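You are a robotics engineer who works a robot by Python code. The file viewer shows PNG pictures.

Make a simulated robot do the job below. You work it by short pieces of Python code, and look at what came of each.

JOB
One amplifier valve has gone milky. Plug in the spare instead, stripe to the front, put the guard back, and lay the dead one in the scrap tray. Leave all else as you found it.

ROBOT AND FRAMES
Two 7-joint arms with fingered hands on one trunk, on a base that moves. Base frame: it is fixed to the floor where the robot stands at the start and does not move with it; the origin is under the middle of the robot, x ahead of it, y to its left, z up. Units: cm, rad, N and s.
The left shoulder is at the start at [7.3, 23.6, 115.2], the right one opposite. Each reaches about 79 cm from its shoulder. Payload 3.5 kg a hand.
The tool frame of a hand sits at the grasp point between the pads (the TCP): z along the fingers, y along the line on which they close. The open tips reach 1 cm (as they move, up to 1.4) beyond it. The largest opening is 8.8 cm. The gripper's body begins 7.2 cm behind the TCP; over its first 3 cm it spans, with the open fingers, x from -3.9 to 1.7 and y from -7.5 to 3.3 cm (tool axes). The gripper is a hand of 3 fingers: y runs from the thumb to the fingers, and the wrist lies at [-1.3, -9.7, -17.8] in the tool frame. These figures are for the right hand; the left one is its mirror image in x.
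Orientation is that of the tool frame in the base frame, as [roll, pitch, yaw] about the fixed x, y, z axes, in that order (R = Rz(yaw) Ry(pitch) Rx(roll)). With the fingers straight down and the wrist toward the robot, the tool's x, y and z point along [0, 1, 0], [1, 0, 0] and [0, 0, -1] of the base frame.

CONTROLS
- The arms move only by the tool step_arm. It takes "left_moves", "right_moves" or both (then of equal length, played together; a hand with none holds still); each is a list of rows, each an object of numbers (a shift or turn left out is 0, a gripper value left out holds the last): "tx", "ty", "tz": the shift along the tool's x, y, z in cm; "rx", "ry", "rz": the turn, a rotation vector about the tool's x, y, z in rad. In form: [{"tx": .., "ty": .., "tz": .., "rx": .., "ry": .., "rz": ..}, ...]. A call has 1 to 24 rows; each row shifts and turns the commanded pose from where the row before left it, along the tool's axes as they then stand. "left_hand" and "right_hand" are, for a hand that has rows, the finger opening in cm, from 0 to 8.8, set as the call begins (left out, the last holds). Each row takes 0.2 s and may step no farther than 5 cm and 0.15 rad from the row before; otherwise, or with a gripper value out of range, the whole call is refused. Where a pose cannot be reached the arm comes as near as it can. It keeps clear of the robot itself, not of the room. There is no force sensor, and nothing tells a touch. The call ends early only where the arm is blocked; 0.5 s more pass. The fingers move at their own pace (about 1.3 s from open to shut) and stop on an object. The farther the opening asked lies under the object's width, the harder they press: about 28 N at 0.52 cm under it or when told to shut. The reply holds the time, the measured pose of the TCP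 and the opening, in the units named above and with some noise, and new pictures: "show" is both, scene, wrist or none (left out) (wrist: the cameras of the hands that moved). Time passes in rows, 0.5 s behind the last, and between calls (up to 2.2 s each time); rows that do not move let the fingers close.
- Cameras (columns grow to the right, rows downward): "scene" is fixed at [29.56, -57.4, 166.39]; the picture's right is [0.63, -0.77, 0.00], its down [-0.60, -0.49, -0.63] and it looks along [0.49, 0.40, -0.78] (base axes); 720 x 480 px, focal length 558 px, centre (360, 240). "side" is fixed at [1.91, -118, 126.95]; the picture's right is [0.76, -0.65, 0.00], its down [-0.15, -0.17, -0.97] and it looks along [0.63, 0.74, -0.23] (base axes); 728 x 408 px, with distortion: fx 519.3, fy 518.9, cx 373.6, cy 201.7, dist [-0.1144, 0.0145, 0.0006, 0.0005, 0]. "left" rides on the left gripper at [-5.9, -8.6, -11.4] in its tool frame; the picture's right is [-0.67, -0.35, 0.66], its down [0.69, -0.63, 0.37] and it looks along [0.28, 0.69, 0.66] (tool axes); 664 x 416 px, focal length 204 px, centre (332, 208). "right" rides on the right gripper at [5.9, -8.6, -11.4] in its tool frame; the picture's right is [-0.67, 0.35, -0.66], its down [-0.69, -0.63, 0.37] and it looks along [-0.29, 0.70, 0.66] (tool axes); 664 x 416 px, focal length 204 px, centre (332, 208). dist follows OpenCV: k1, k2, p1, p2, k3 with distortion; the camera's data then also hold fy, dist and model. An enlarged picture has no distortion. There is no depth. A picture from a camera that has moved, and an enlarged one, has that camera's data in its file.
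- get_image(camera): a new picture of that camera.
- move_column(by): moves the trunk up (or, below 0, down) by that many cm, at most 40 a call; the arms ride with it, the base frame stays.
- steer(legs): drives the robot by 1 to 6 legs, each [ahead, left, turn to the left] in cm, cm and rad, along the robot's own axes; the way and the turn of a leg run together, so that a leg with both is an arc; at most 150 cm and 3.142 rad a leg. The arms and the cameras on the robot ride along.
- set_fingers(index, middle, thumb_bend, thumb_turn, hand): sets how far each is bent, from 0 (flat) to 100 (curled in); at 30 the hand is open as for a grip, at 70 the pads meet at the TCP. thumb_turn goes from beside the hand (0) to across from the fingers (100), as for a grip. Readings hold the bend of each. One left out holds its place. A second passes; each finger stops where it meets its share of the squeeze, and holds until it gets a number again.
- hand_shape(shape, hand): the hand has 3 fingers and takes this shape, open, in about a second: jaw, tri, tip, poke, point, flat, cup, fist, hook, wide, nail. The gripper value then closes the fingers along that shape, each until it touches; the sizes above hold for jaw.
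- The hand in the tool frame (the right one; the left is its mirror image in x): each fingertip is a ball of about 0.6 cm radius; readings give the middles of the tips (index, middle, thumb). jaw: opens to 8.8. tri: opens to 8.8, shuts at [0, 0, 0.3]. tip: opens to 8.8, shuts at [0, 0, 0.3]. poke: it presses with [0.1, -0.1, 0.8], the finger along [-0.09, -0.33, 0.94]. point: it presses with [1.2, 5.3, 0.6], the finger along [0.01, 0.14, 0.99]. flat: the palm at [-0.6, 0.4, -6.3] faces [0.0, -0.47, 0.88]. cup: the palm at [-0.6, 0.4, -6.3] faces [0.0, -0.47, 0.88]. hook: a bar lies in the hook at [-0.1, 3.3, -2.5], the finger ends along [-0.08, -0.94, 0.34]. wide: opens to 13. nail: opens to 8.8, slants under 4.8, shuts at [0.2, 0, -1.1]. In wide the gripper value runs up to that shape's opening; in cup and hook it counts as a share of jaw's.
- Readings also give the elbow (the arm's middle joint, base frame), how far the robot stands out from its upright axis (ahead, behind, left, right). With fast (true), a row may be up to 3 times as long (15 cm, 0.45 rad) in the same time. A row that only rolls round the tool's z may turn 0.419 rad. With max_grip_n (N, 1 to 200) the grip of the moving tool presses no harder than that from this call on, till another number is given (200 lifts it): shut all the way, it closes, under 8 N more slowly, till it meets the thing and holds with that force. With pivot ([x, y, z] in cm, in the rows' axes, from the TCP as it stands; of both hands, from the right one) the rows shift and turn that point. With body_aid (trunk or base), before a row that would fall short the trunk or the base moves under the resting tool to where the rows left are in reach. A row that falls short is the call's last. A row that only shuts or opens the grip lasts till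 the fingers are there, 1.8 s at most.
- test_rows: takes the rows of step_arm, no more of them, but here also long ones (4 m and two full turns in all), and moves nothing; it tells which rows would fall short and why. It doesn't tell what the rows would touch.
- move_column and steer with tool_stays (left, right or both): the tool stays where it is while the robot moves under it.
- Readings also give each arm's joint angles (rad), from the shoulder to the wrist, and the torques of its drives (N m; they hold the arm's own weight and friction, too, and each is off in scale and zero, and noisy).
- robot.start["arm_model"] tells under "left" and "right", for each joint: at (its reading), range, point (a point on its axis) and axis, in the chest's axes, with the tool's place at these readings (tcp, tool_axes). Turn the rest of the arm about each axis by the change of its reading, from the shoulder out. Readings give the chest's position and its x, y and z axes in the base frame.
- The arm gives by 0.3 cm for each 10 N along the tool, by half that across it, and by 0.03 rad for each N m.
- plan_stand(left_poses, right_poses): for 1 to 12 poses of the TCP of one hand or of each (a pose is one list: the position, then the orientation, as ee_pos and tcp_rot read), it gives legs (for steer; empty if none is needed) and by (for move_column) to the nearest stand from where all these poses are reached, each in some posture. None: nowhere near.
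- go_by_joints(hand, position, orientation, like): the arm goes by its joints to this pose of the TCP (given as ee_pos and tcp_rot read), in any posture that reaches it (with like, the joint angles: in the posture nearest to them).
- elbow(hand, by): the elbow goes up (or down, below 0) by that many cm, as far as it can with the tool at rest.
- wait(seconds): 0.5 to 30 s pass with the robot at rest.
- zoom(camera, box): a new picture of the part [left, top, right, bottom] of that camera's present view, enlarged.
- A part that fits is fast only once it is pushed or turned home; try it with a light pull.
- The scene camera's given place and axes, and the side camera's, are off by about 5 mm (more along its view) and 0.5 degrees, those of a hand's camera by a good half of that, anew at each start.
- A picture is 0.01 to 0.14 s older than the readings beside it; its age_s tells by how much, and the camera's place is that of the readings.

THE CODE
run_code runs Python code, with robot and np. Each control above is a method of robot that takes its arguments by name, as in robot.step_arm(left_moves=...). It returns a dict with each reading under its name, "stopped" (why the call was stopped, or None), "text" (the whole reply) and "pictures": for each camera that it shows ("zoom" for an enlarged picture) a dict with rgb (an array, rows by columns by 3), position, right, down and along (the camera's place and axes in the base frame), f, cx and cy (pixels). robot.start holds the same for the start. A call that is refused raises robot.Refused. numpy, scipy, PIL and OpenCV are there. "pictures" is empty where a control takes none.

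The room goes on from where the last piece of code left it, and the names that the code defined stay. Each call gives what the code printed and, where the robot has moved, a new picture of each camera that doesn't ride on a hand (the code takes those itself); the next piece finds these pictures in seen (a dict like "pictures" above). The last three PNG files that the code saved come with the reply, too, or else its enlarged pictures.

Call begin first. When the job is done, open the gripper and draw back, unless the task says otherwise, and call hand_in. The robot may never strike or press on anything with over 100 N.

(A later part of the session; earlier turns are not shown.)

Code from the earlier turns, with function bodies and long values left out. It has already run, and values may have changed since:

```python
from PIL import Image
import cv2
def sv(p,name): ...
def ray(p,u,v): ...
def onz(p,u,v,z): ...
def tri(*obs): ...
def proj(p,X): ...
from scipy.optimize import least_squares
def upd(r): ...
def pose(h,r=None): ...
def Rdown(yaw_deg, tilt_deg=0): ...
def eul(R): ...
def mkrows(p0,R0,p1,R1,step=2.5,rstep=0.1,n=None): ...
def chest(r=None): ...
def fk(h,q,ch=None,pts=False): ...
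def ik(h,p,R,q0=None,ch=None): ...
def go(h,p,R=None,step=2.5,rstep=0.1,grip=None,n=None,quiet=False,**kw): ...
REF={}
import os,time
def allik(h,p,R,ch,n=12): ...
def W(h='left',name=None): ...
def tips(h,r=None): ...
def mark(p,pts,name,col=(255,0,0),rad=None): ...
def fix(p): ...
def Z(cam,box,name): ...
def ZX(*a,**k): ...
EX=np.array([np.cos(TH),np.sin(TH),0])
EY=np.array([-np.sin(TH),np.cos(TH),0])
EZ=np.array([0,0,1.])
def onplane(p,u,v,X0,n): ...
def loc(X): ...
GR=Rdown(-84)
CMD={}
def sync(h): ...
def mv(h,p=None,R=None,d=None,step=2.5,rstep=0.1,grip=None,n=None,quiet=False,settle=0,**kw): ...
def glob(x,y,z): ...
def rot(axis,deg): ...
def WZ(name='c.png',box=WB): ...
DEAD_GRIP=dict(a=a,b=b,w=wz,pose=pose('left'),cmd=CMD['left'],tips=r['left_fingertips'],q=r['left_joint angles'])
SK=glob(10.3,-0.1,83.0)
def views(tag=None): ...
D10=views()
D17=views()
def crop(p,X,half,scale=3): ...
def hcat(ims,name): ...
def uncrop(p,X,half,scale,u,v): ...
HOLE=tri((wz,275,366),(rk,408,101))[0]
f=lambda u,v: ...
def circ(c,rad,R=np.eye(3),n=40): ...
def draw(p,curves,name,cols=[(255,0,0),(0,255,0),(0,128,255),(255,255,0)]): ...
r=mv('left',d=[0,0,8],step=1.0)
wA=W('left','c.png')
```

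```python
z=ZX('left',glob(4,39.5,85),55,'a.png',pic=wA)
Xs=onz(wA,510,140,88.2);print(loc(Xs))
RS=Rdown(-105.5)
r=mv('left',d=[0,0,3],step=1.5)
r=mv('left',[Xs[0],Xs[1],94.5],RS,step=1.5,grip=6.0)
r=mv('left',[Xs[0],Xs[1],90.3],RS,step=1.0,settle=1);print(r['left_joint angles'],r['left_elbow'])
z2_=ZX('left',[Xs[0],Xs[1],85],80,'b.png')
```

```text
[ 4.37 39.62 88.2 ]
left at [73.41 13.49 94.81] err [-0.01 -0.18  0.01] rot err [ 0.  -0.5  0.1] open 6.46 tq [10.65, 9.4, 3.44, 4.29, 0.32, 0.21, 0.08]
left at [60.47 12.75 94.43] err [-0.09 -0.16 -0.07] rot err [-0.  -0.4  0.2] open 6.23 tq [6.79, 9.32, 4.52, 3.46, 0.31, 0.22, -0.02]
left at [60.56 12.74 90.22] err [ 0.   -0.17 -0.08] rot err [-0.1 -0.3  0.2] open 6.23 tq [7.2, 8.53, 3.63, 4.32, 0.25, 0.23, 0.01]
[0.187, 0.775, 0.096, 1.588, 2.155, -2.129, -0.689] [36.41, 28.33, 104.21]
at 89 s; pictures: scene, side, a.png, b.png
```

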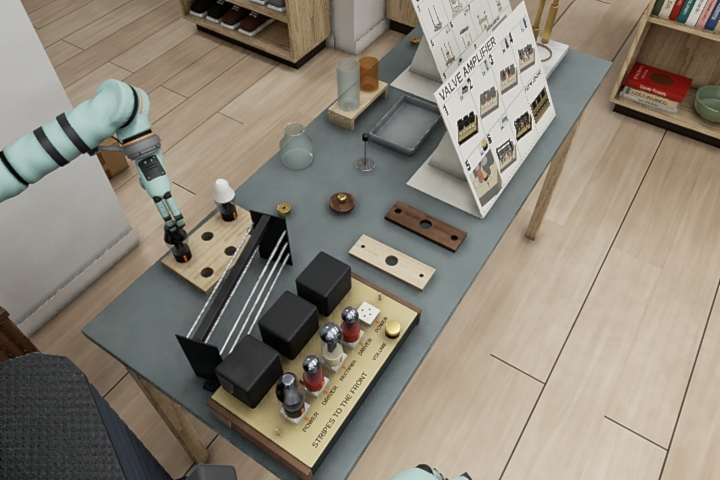

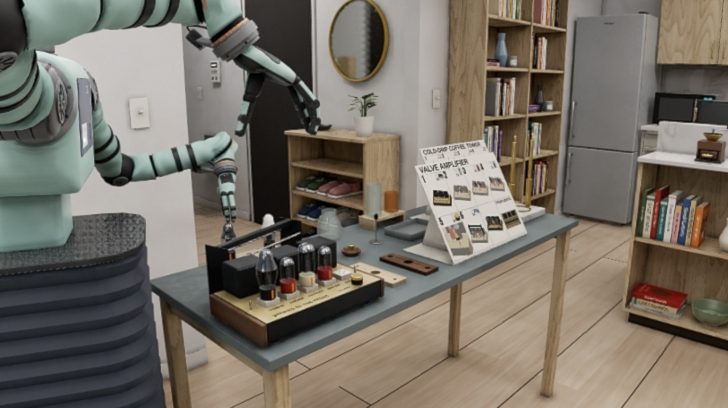

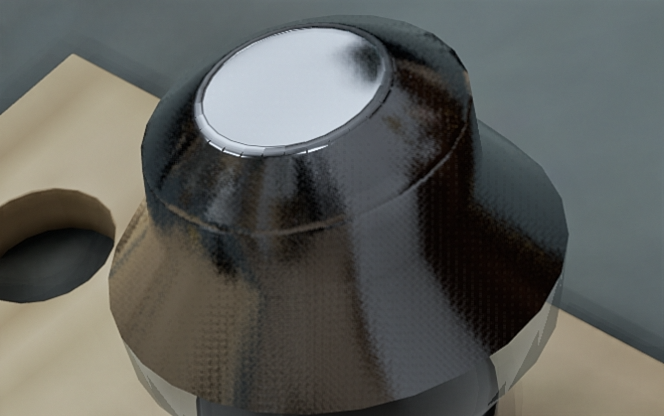

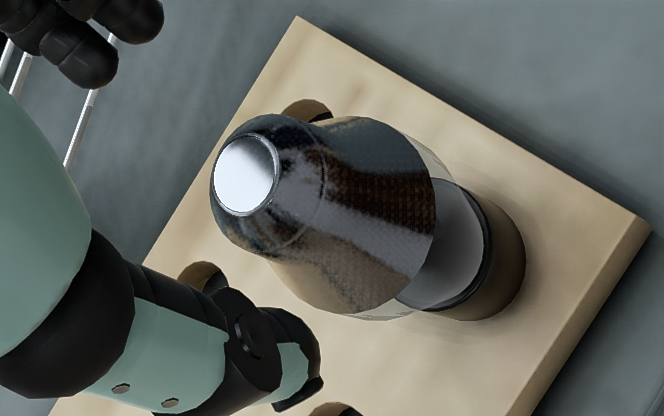

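```python
X,e=tri((z,293,87),(z2_,245,175));print(loc(X),e,loc(onz(z2_,245,175,88.2)))
Xs=onz(z2_,245,175,88.2)
draw(z2_,[circ([Xs[0],Xs[1],77.8],1.68),circ([Xs[0],Xs[1],84.3],2.2)],'a.png')
tgt=np.array([Xs[0],Xs[1],83.9])-RS@np.array([0.22,-0.03,0])
print('target',tgt)
r=mv('left',tgt+[0,0.15,0],RS,step=0.8,settle=1);print('resid',pose('left')[0]-tgt)
a=ZX('scene',tgt,60,'b.png');wz=WZ()
```

```text
[ 4.38 39.62 88.23] [0.03, 0.03] [ 4.38 39.56 88.2 ]
target [60.34847811 12.88534706 83.9       ]
left at [60.26 12.99 83.9 ] err [-0.09 -0.05  0.  ] rot err [-0.  -0.4  0.2] open 6.23 tq [7.2, 7.48, 3.55, 4.87, 0.24, 0.27, -0.05]
resid [-0.08847811  0.10465294  0.        ]
at 91 s; pictures: scene, side, a.png, b.png, c.png
```

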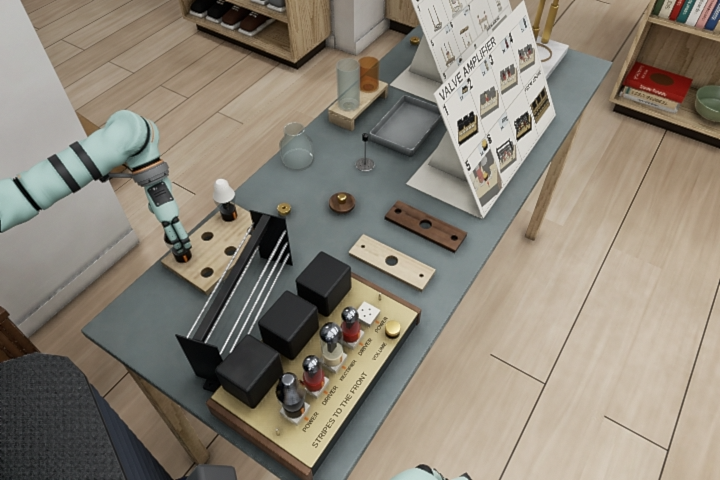

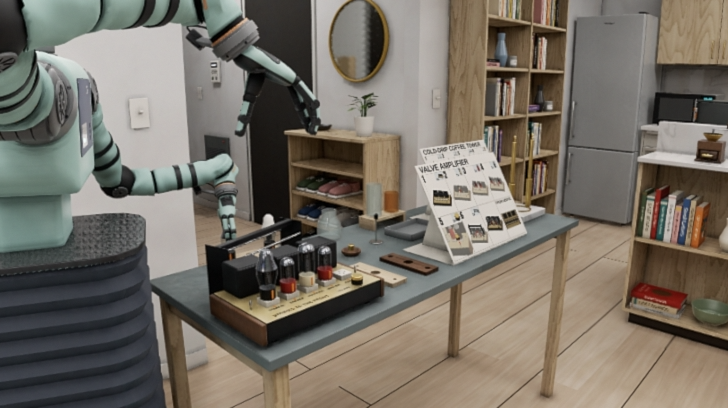

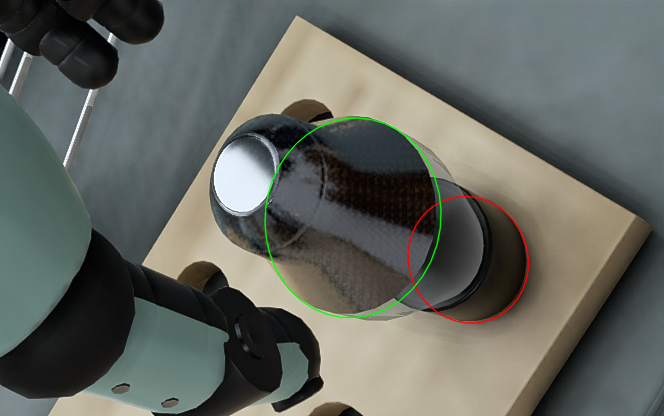

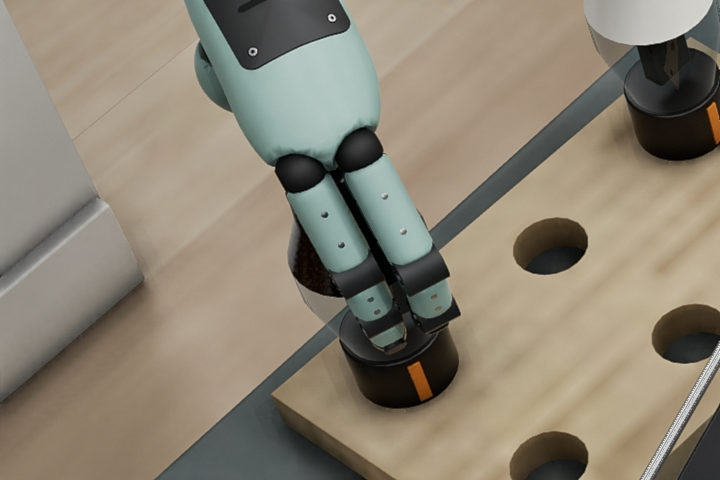

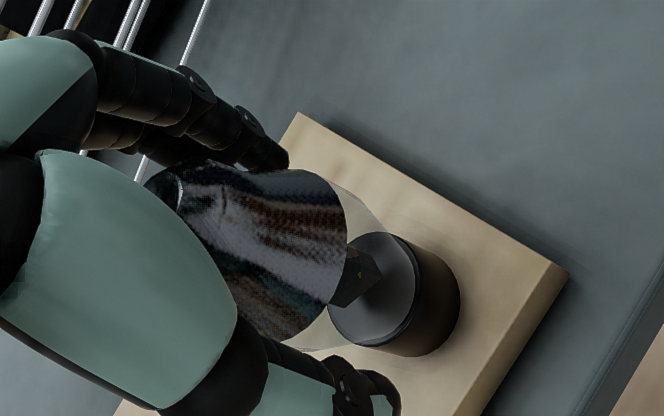

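```python
r=mv('left',d=[0.06,-0.12,0])
r=mv('left',grip=0,max_grip_n=4,settle=3);print(r['left_fingertips'])
r=mv('left',grip=0,max_grip_n=14,settle=3);print(r['left_fingertips'])
wz0=WZ()
r=mv('left',d=[0,0,2.0],step=0.4);print(r['left_fingertips'])
a=ZX('scene',tgt,60,'b.png');wz=WZ()
hcat([Image.fromarray(DEAD_GRIP['w']['rgb'][120:,100:520]),Image.fromarray(wz['rgb'][120:,100:520])],'c.png')
```

```text
left at [60.38 12.84 83.88] err [-0.03 -0.08 -0.02] rot err [-0.  -0.4  0.2] open 6.23 tq [6.52, 8.11, 3.26, 4.37, 0.31, 0.24, -0.02]
left at [60.38 12.86 83.86] err [-0.03 -0.06 -0.04] rot err [-0.  -0.4  0.2] open 3.74 tq [6.42, 7.93, 3.84, 4.81, 0.41, 0.29, -0.02]
[[-0.49, 2.24, 0.33], [0.84, 2.21, 0.36], [0.0, -2.87, 0.13]]
left at [60.38 12.85 83.86] err [-0.03 -0.07 -0.04] rot err [-0.  -0.4  0.2] open 3.55 tq [7.1, 8.18, 3.36, 4.77, 0.36, 0.26, 0.09]
[[-0.5, 2.12, 0.27], [0.91, 2.05, 0.34], [0.0, -2.87, 0.13]]
left at [60.29 12.89 85.87] err [-0.12 -0.03 -0.03] rot err [-0.  -0.4  0.2] open 3.51 tq [6.28, 8.47, 3.61, 4.81, 0.35, 0.39, 0.06]
[[-0.5, 2.12, 0.27], [0.84, 2.08, 0.38], [0.0, -2.87, 0.13]]
at 96 s; pictures: scene, side, b.png, c.png
```

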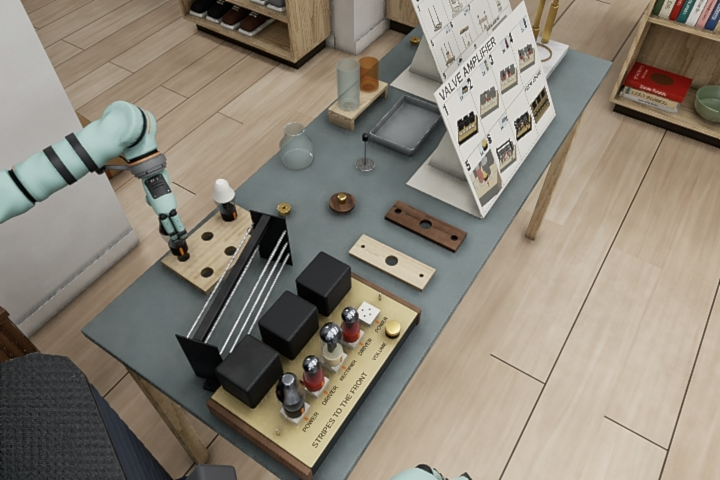

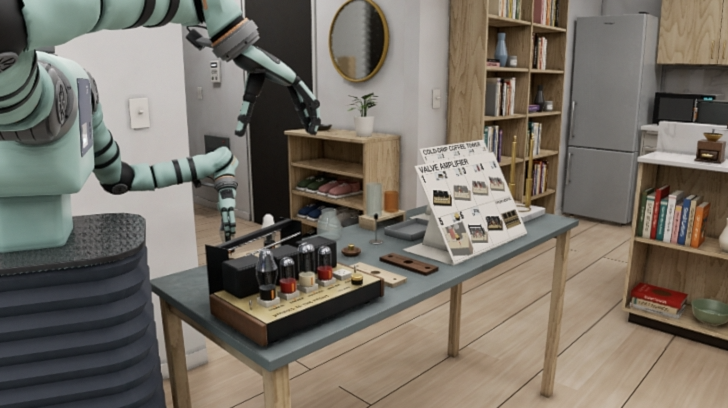

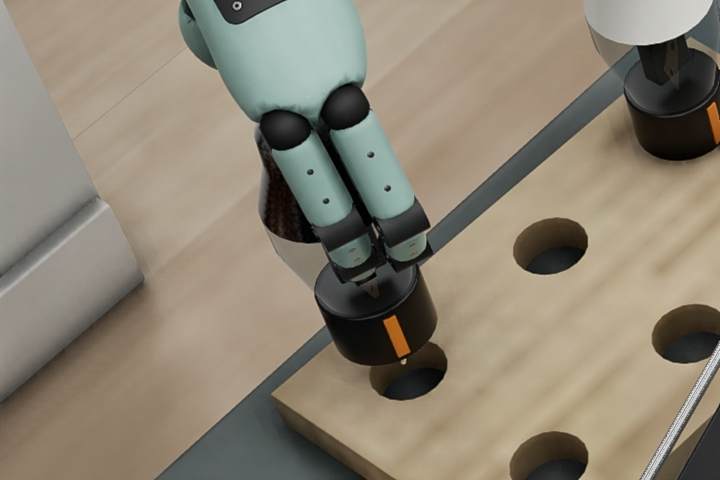

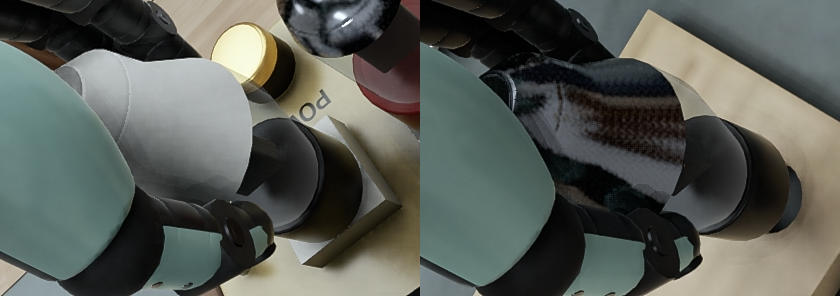

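```python
r=mv('left',d=[0,0,17],step=1.7)
r=mv('left',glob(10.05,0.05,103),GR,step=2,settle=1);print(r['left_fingertips'])
r=mv('left',glob(10.05,0.05,93.0),GR,step=1.2,settle=1);print(r['left_fingertips'],r['left_joint angles'],DEAD_GRIP['q'])
a=ZX('scene',SK+[0,0,6],60,'a.png');b=ZX('side',SK+[0,0,7.2],60.6,'b.png');wz=WZ()
```

```text
left at [ 60.4   12.85 102.77] err [-0.01 -0.07 -0.13] rot err [ 0.  -0.4  0. ] open 3.43 tq [7.54, 9.19, 5.52, 2.69, 0.42, 0.33, -0.03]
left at [ 70.42 -25.89 103.02] err [ 0.08 -0.04  0.02] rot err [-0.  -0.5  0. ] open 3.44 tq [16.18, 3.0, 3.68, 4.27, 0.21, 0.42, 0.05]
[[-0.5, 2.12, 0.27], [0.84, 2.08, 0.38], [0.04, -2.76, 0.18]]
left at [ 70.48 -26.05  92.9 ] err [ 0.14 -0.2  -0.1 ] rot err [ 0.1 -0.5  0. ] open 3.44 tq [15.11, 1.82, 3.61, 5.35, 0.19, 0.51, 0.03]
[[-0.5, 2.12, 0.27], [0.84, 2.08, 0.38], [0.04, -2.76, 0.18]] [0.946, 0.223, -0.424, 1.014, 1.393, -1.45, -0.293] [0.922, 0.162, -0.374, 0.892, 1.319, -1.37, -0.433]
at 106 s; pictures: scene, side, a.png, b.png, c.png
```

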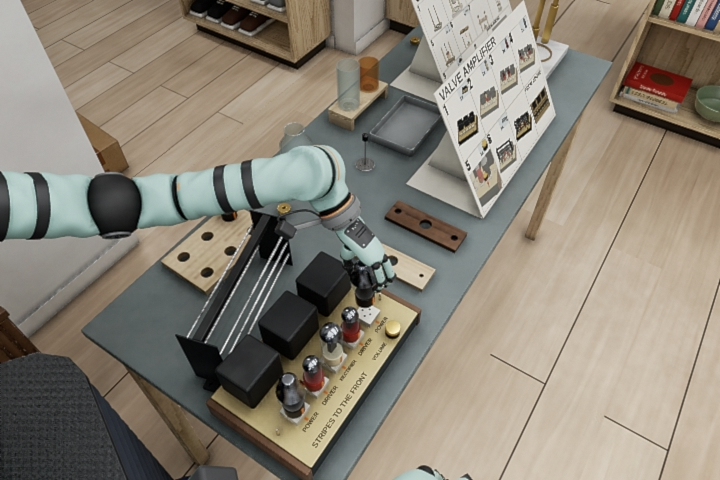

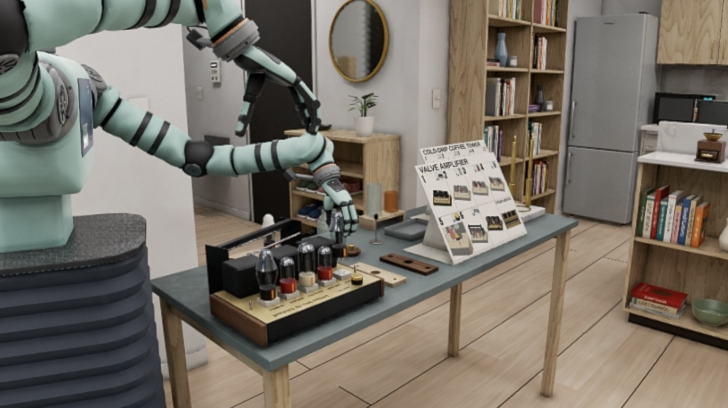

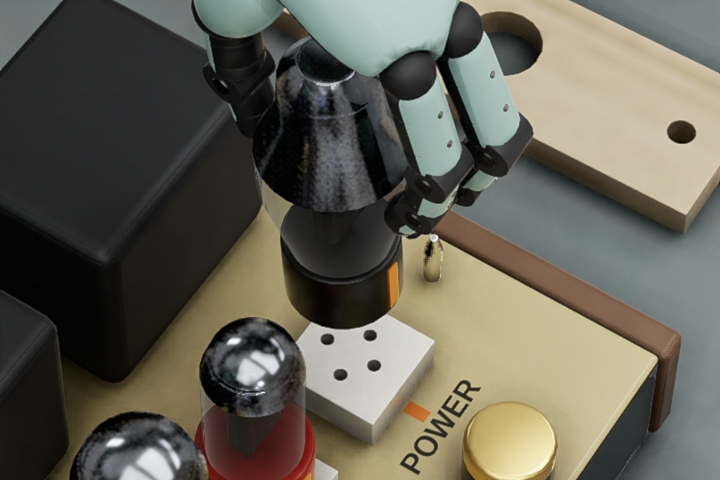

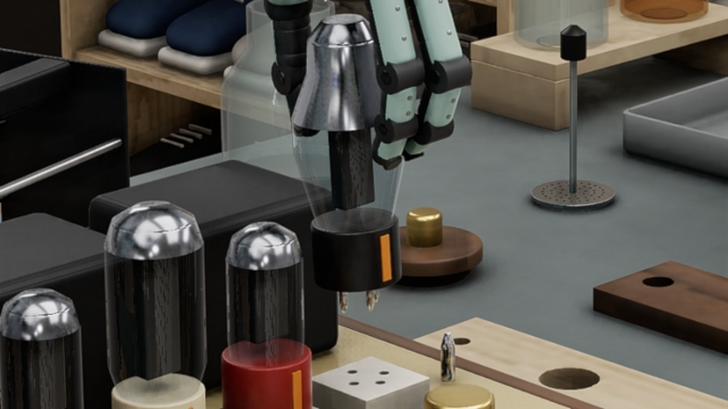

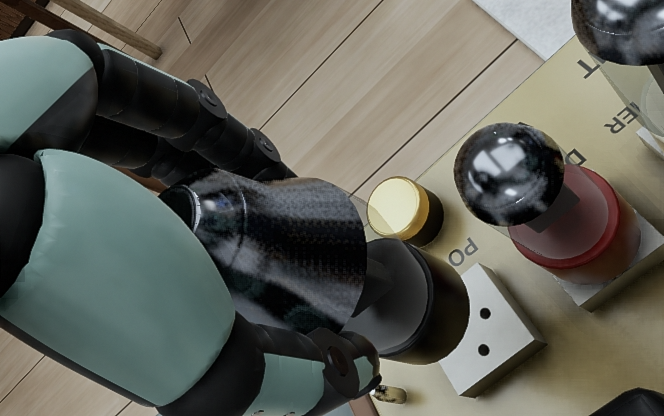

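```python
def grid(p,box,scale=4,stepg=10,gamma=0.7,curves=None):
    l,t,r_,b_=box
    arr=(255*(np.asarray(p['rgb'])[t:b_,l:r_]/255.)**gamma).astype(np.uint8)
    im=cv2.resize(arr,None,fx=scale,fy=scale,interpolation=cv2.INTER_CUBIC)
    cols=[(255,0,0),(0,255,0),(0,160,255),(255,255,0)]
    for i,cv in enumerate(curves or []):
        pts=np.array([proj(p,X) for X in cv]);pts=(pts-[l,t]+0.5)*scale-0.5
        cv2.polylines(im,[np.round(pts*16).astype(np.int32)],False,cols[i%4],1,cv2.LINE_AA,4)
    return Image.fromarray(im)
def valve_curves(c,R=np.eye(3)):
    c=np.array(c);ax=R[:,2]
    return [circ(c,1.66,R),circ(c+2.38*ax,1.66,R),circ(c+6.53*ax,2.2,R),circ(c+10.45*ax,0.77,R)]
T1=tri((a,325,62),(b,343,19));B1=tri((a,338,238),(b,354,222));print(loc(T1[0]),T1[1],loc(B1[0]),B1[1])
# check the model on the seated dead valve
c_sd=glob(10.41,-0.01,83.0);c_sc=glob(10.255,-0.03,83.0)
hcat([grid(REF['dead_sd'],[290,50,440,360],3,curves=valve_curves(c_sd)),grid(REF['dead_sc'],[265,100,445,410],3,curves=valve_curves(c_sc))],'a.png')
hcat([grid(b,[280,5,430,325],3),grid(a,[245,25,425,345],3)],'b.png')
```

```text
[ 9.7   0.55 97.52] [0.13, 0.13] [ 9.86  0.23 89.45] [0.09, 0.09]
at 106 s; pictures: a.png, b.png
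```

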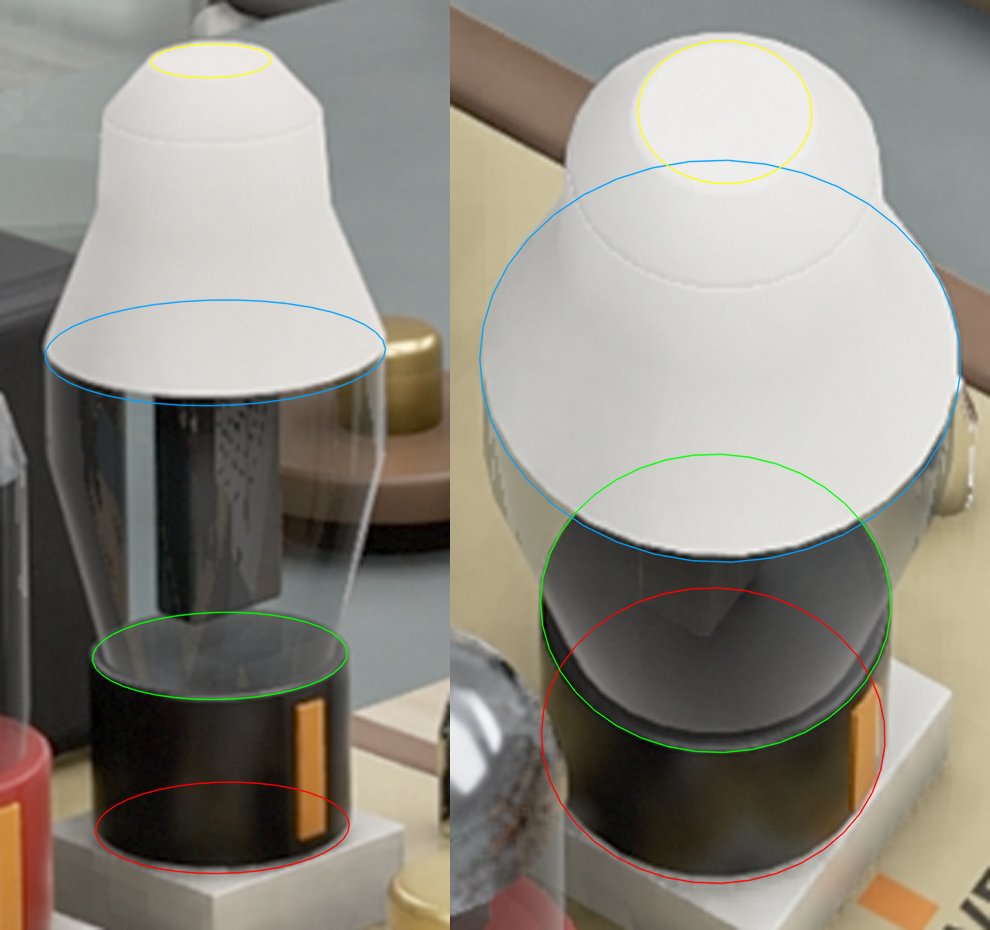

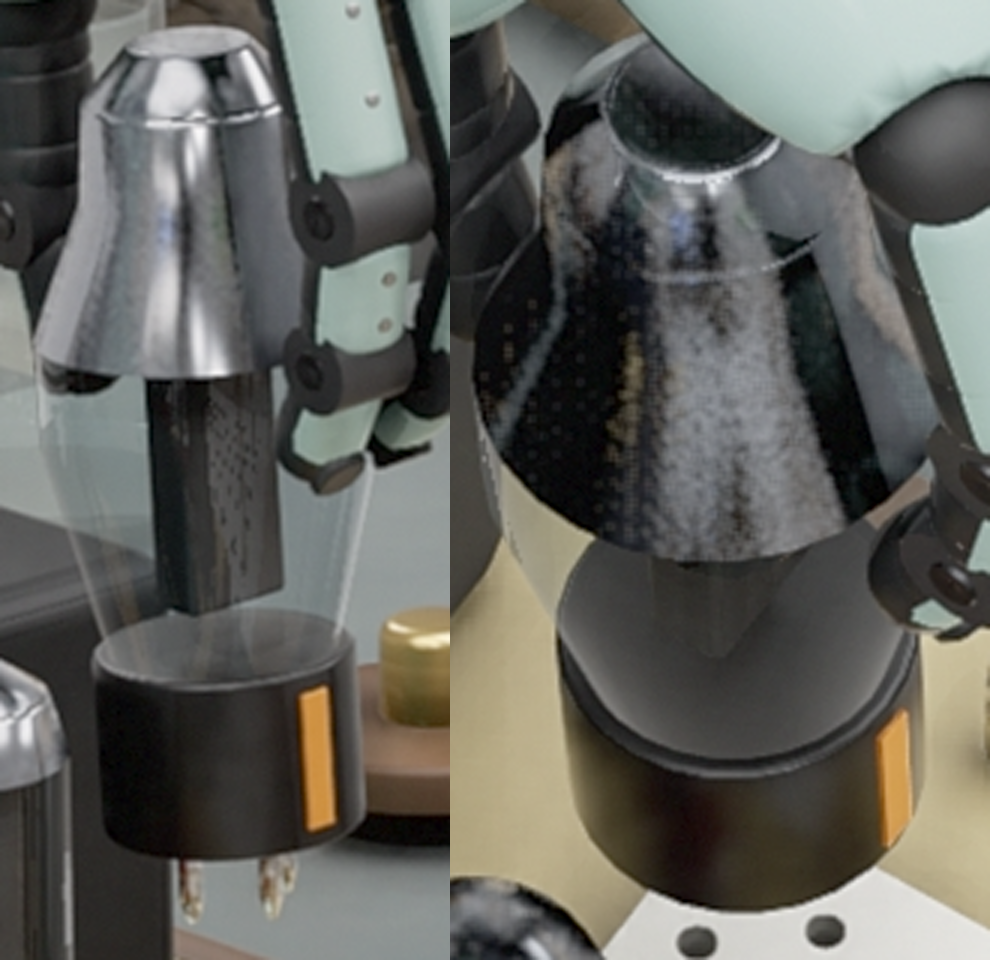

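```python
def tweak(h,axis=None,deg=0,piv=None,d=(0,0,0),**kw):
    p,R=CMD[h];Q=np.eye(3) if axis is None else rot(np.array(axis)/np.linalg.norm(axis),deg)
    piv=p if piv is None else np.array(piv)
    return mv(h,piv+Q@(p-piv)+np.array(d,float),Q@R,**kw)
pv=CMD['left'][0]-[0,0,6.1]
r=tweak('left',0.82*EX+0.57*EY,2.9,pv,d=0.2*EX-0.1*EY+[0,0,-2.0],step=0.4,rstep=0.02,settle=1);print(r['left_fingertips'],loc(pose('left')[0]))
def look():
    a=ZX('scene',SK+[0,0,6],60,'a.png');b=ZX('side',SK+[0,0,6],60.6,'b.png');wz=WZ(box=[320,220,432,290])
    return a,b,wz
a,b,wz=look()
h=pose('left')[0][2]-89.11
c_w=glob(10.5,-0.08,83.0)
hcat([grid(b,[290,10,440,390],3,curves=valve_curves(c_sd+[0,0,h+0.06])),grid(a,[265,50,445,430],3,curves=valve_curves(c_sc+[0,0,h+0.06]))],'a.png')
draw(wz,valve_curves(c_w+[0,0,h]),'c.png');os.remove('b.png')
```

```text
left at [ 70.8  -26.26  91.01] err [ 0.05 -0.1   0.02] rot err [ 0.1 -0.2 -0.1] open 3.44 tq [15.97, 2.9, 2.56, 5.33, 0.19, 0.27, 0.13]
[[-0.5, 2.12, 0.27], [0.84, 2.08, 0.38], [0.06, -2.66, 0.17]] [10.46 -0.41 91.01]
at 108 s; pictures: scene, side, a.png, c.png
```

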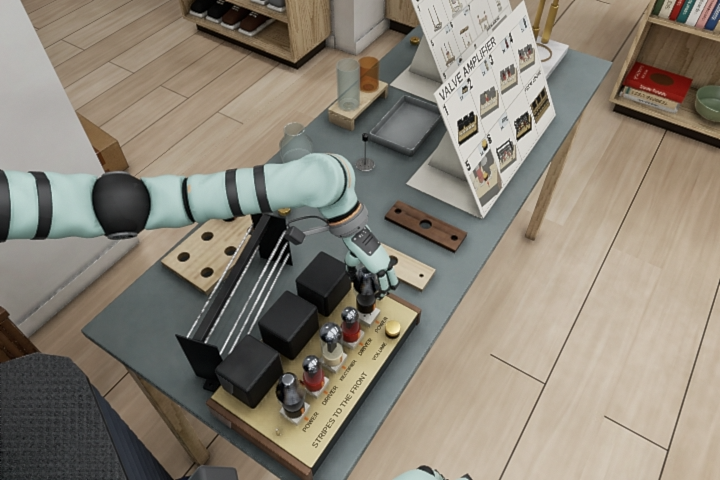

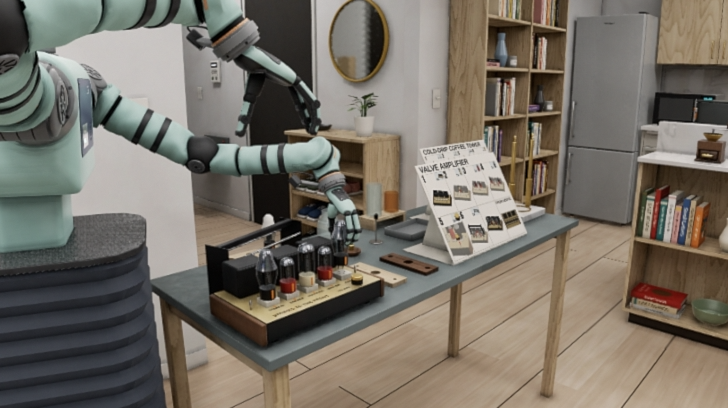

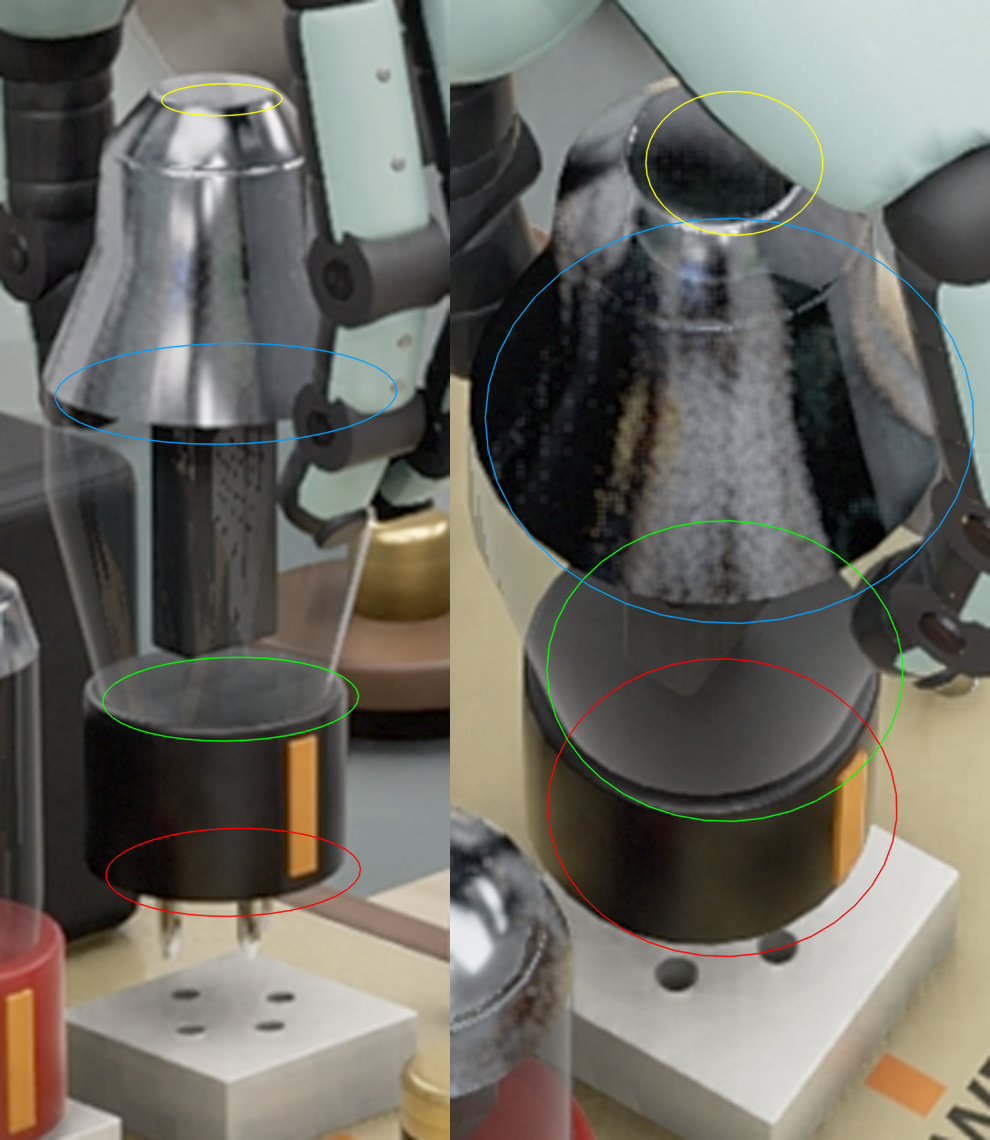

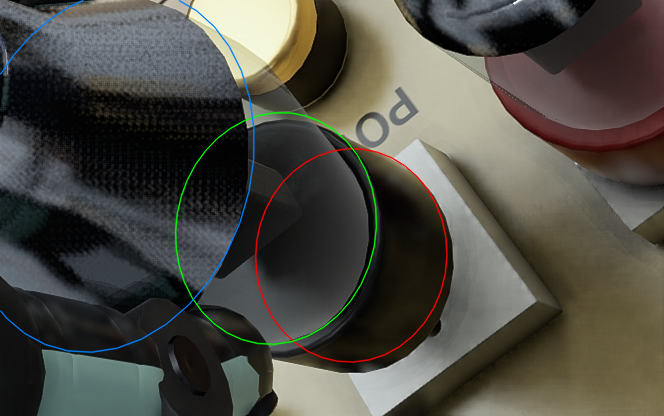

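```python
from scipy.ndimage import map_coordinates,gaussian_filter
def gray(p): return gaussian_filter(np.asarray(p['rgb']).astype(float).mean(2),0.7)
def edge_pts(p,c,rad,angs,span=0.4,sign=1):
    g=gray(p);out=[]
    for t in angs:
        rs=np.linspace(rad-span,rad+span,81);e=np.array([np.cos(t),np.sin(t),0])
        uv=np.array([proj(p,np.array(c)+e*r_) for r_ in rs]);val=map_coordinates(g,[uv[:,1],uv[:,0]],order=1,mode='nearest')
        dv=np.gradient(np.sqrt(val))*sign;i=int(np.argmax(dv));out.append((np.array(c)+e*rs[i],dv[i]))
    return out
def fit_base(p,c,rad=1.62,half=75):
    c=np.array(c,float)
    az=np.arctan2(*(p['position']-c)[[1,0]])
    for span in (0.45,0.2,0.15):
        P=edge_pts(p,c,rad,az+np.radians(np.linspace(-half,half,41)),span)
        Q=np.array([x[0][:2] for x in P])
        s=least_squares(lambda x:np.linalg.norm(Q-x,axis=1)-rad,c[:2],loss='cauchy',f_scale=0.02);c[:2]=s.x
    return c,np.median(abs(s.fun))
def hole_fit(p,c0,z=83.0):
    # socket corner-based offset for the wrist camera
    pass
for nm,p,c in [('dead sc',REF['dead_sc'],c_sc+[0,0,.06]),('dead w',DEAD_GRIP['w'],c_w+[0,0,.06]),('D10 sc',D10['a'],c_sc+[0,0,1.02]),('D10 w',D10['w'],c_w+[0,0,1.02]),('D17 sc',D17['a'],c_sc+[0,0,1.63]),('D17 w',D17['w'],c_w+[0,0,1.63]),('now sc',a,c_sc+[0,0,h+.1]),('now w',wz,c_w+[0,0,h+.1])]:
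    X,e=fit_base(p,c);print(nm,loc(X),round(e,3))
for nm,p,uvs in [('dead w',DEAD_GRIP['w'],[(428,236),(488,322)]),('D17 w',D17['w'],[(412,138),(529,298)]),('now w',wz,[(416,139),(541,302)]),('sock',REF['sock_w'],[(335,111),(440,238),(316,322),(225,193)])]:
    print(nm,[loc(onz(p,*uv,83.0))[:2] for uv in uvs])
```

```text
dead sc [ 1.027e+01 -4.000e-02  8.306e+01] 0.01
dead w [ 1.050e+01 -5.000e-02  8.306e+01] 0.012
D10 sc [1.023e+01 3.000e-02 8.402e+01] 0.012
D10 w [10.43  0.   84.02] 0.014
D17 sc [10.16  0.18 84.63] 0.014
D17 w [10.34  0.15 84.63] 0.014
now sc [10.2   0.18 85.  ] 0.012
now w [10.46  0.16 85.  ] 0.013
dead w [array([ 8.81, -1.66]), array([8.82, 1.71])]
D17 w [array([ 8.76, -1.69]), array([8.74, 1.63])]
now w [array([ 8.9 , -1.69]), array([8.85, 1.71])]
sock [array([ 8.82, -1.74]), array([8.83, 1.62]), array([12.17,  1.58]), array([12.15, -1.76])]
at 108 s; pictures: none, as the robot has not moved
```

```python
def stripe_az(p,c,rad=1.68):
    c=np.array(c,float);im=np.asarray(p['rgb']).astype(float)
    ts=np.radians(np.arange(-125,-55,0.25));out=[]
    for zz in (0.8,1.2,1.6):
        uv=np.array([proj(p,c+[rad*np.cos(t),rad*np.sin(t),zz]) for t in ts])
        o=map_coordinates(im[...,0]-im[...,2],[uv[:,1],uv[:,0]],order=1)
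        k=o>0.6*o.max();i=np.argmax(o);l=i;r_=i
        while l>0 and k[l-1]:l-=1
        while r_<len(k)-1 and k[r_+1]:r_+=1
        out.append(np.degrees(ts[l]+ts[r_])/2)
    return np.round(out,1)
def side_center(p,c):
    # lateral fit from the base's left and right outline
    c=np.array(c,float);d=c-p['position'];rt=np.array([d[1],-d[0],0]);rt/=np.linalg.norm(rt);g=gray(p);res=[]
    for zz in (0.5,0.9,1.3,1.7):
        e=[]
        for sg in (-1,1):
            rs=np.linspace(1.3,2.05,76);uv=np.array([proj(p,c+sg*rt*r_+[0,0,zz]) for r_ in rs])
            val=map_coordinates(g,[uv[:,1],uv[:,0]],order=1);dv=np.gradient(np.sqrt(val));e.append(sg*rs[np.argmax(dv)])
        res.append(e)
    return np.round(res,2),rt
off=-0.085*EX+0.22*EY
print(side_center(REF['dead_sd'],c_sd+[0,0,.06])[0].tolist(),side_center(b,c_sd+off+[0,0,h+.1])[0].tolist())
print('ref side',stripe_az(REF['dead_sd'],c_sd+[0,0,.06]),'ref scene',stripe_az(REF['dead_sc'],glob(10.27,-0.04,83.06)))
print('D10 side',stripe_az(D10['b'],c_sd-0.04*EX+0.06*EY+[0,0,1.02]),'scene',stripe_az(D10['a'],glob(10.23,0.03,84.02)))
print('now side',stripe_az(b,c_sd+off+[0,0,h+.1]),'now scene',stripe_az(a,glob(10.2,0.18,85)))
hcat([grid(b,[330,280,410,370],6),grid(D17['b'],[330,210,410,300],6)],'a.png')
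```

```text
[[-1.67, 1.68], [-1.67, 1.65], [-1.7, 1.65], [-1.69, 1.66]] [[-1.72, 1.67], [-1.67, 1.67], [-1.7, 1.64], [-1.69, 1.61]]
ref side [-82.5 -82.5 -82.5] ref scene [-82.6 -82.8 -83. ]
D10 side [-82.2 -82.7 -83.4] scene [-82.2 -83.2 -84. ]
now side [-84.6 -84.2 -84.2] now scene [-84.1 -84.  -83.6]
at 108 s; pictures: a.png
```

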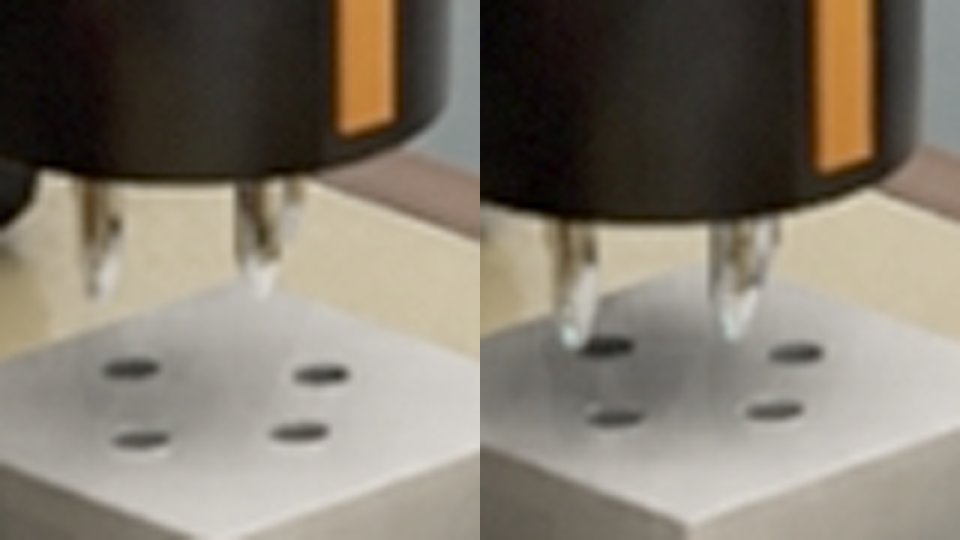

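```python
def base_z(): return pose('left')[0][2]-6.01
def measure():
    global a,b,wz
    a,b,wz=look();zb=base_z()
    X,e=fit_base(a,c_sc*[1,1,0]+[0,0,zb]);o1=loc(X)[:2]-[10.27,-0.04]
    Y,e2=fit_base(wz,c_w*[1,1,0]+[0,0,zb]);o2=loc(Y)[:2]-[10.5,-0.05]
    sc,rt=side_center(b,c_sd*[1,1,0]+[0,0,zb])
    print('zb',round(zb,2),'scene off',o1.round(2),'wrist off',o2.round(2),'side lat',np.median(sc.mean(1)).round(2),'stripe',stripe_az(a,X))
    hcat([grid(b,[325,270,425,390],5),grid(a,[300,290,420,410],5)],'a.png');os.remove('b.png')
pv=glob(10.3,0.1,85)
r=tweak('left',EZ,1.7,pv,d=0.085*EX-0.22*EY+[0,0,-0.6],step=0.15,settle=2);print(r['left_fingertips'])
measure()
```

```text
left at [ 70.98 -26.42  90.36] err [ 0.11 -0.05 -0.03] rot err [ 0.2 -0.3  0.1] open 3.44 tq [15.07, 2.0, 2.66, 5.44, 0.25, 0.44, 0.05]
[[-0.5, 2.12, 0.27], [0.84, 2.08, 0.38], [0.06, -2.66, 0.17]]
zb 84.35 scene off [0.12 0.02] wrist off [ 0.07 -0.02] side lat 0.06 stripe [-78.8 -78.5 -78.9]
at 109 s; pictures: scene, side, c.png, a.png
```

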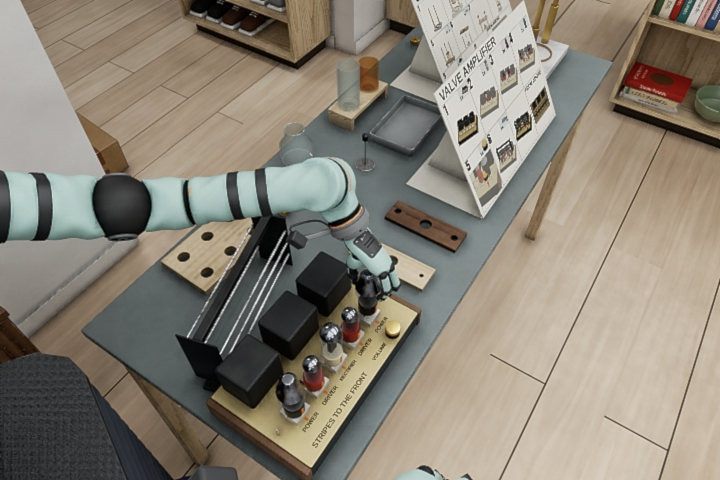

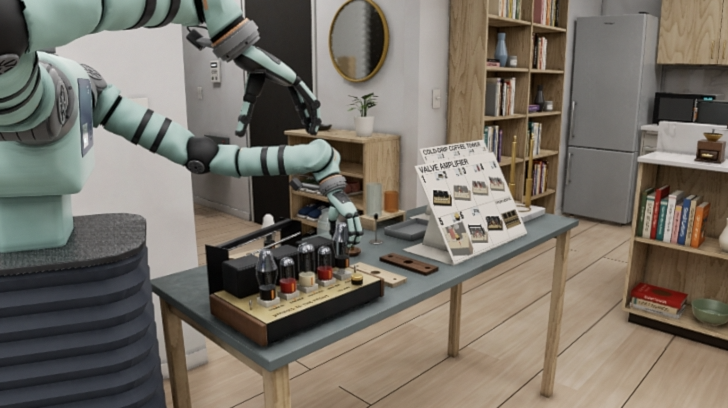

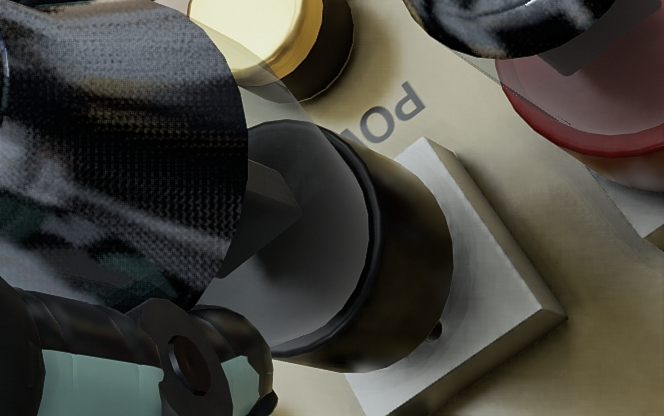

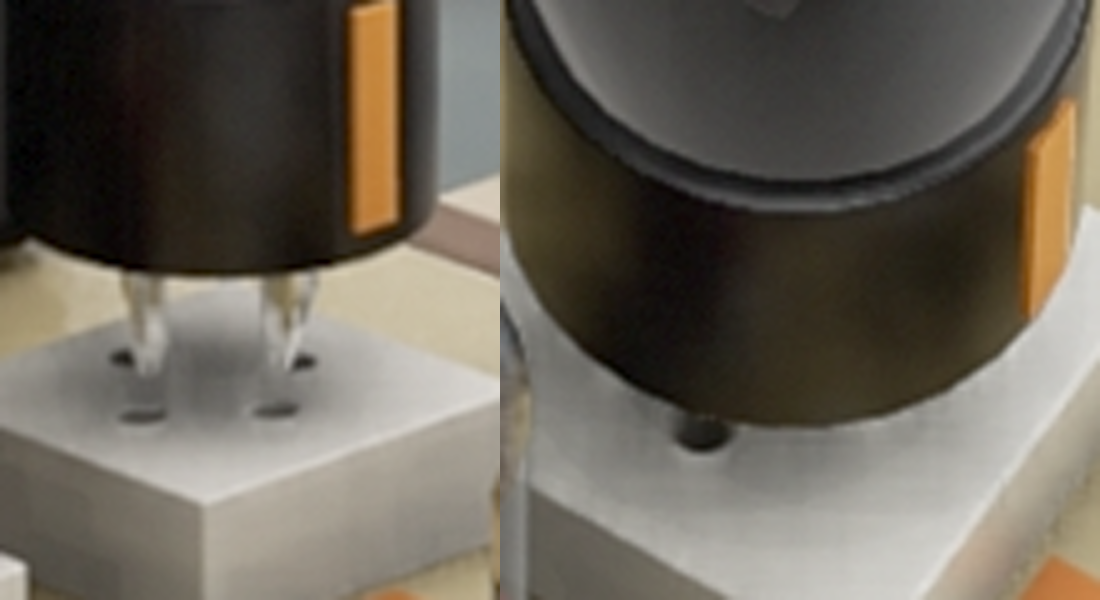

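```python
r=mv('left',d=-0.08*EX+[0,0,-0.15],step=0.1,settle=1)
measure()
```

```text
left at [ 70.85 -26.41  90.18] err [ 0.06 -0.03 -0.06] rot err [ 0.1 -0.3  0.1] open 3.44 tq [14.89, 2.05, 3.05, 5.48, 0.26, 0.37, 0.06]
zb 84.17 scene off [0.09 0.06] wrist off [ 0.11 -0.22] side lat 0.02 stripe [-79.6 -79.5 -79.2]
at 110 s; pictures: scene, side, c.png, a.png
```

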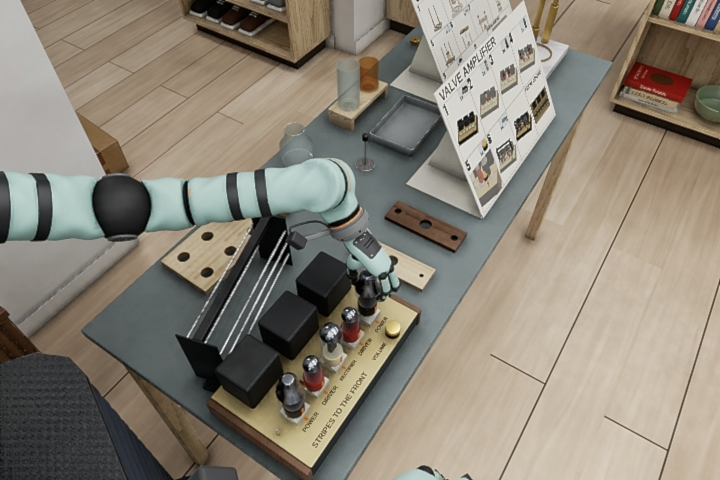

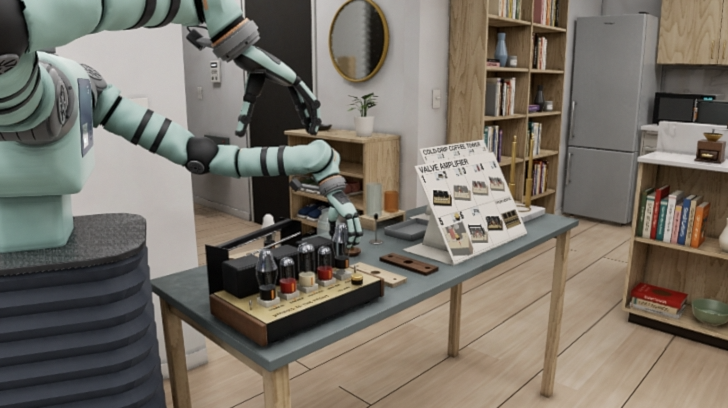

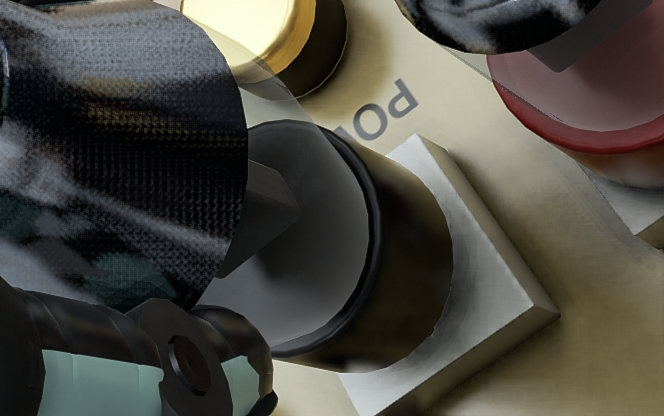

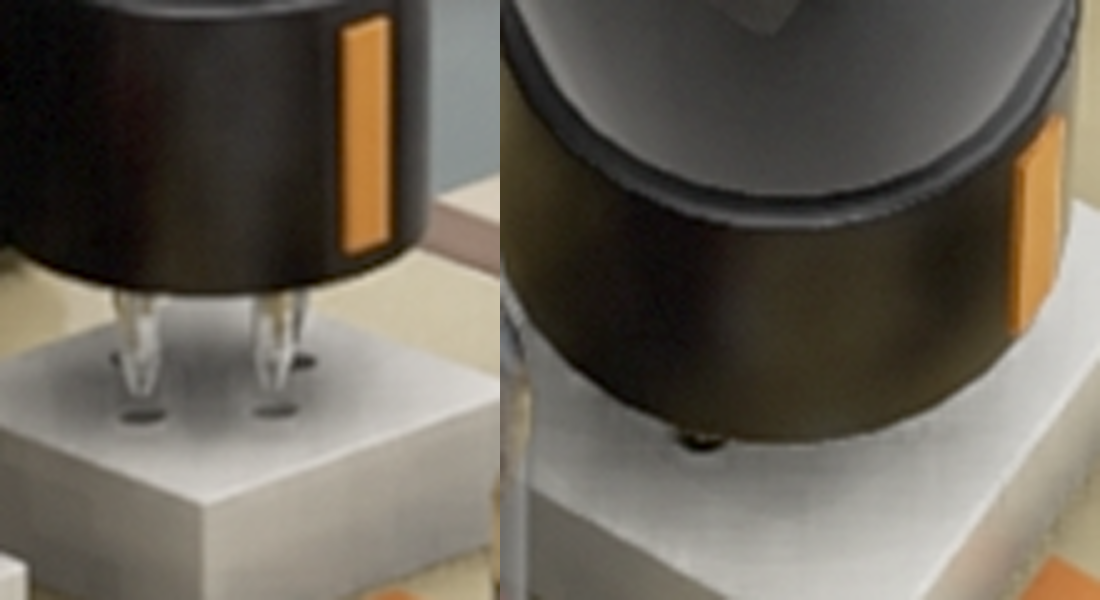

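```python
for i in range(3):
    r=mv('left',d=[0,0,-0.18],step=0.09)
    if pose('left')[0][2]-CMD['left'][0][2]>0.25: break
print(r['left_fingertips'])
measure()
```

```text
left at [ 70.91 -26.54  90.12] err [ 0.12 -0.16  0.06] rot err [ 0.2 -0.3  0.1] open 3.44 tq [15.85, 1.81, 2.97, 5.58, 0.21, 0.38, 0.04]
left at [ 70.95 -26.37  89.96] err [0.16 0.01 0.08] rot err [ 0.2 -0.4  0.1] open 3.44 tq [14.44, 2.65, 2.16, 4.68, 0.16, 0.18, 0.05]
left at [ 70.84 -26.47  89.7 ] err [ 0.05 -0.09 -0.  ] rot err [ 0.2 -0.3  0.1] open 3.44 tq [13.63, 2.05, 2.15, 3.58, 0.06, 0.19, -0.04]
[[-0.5, 2.12, 0.27], [0.84, 2.08, 0.38], [0.06, -2.66, 0.17]]
zb 83.69 scene off [0.12 0.1 ] wrist off [ 0.17 -0.14] side lat -0.02 stripe [-79.5 -78.9 -78.9]
at 112 s; pictures: scene, side, c.png, a.png
```

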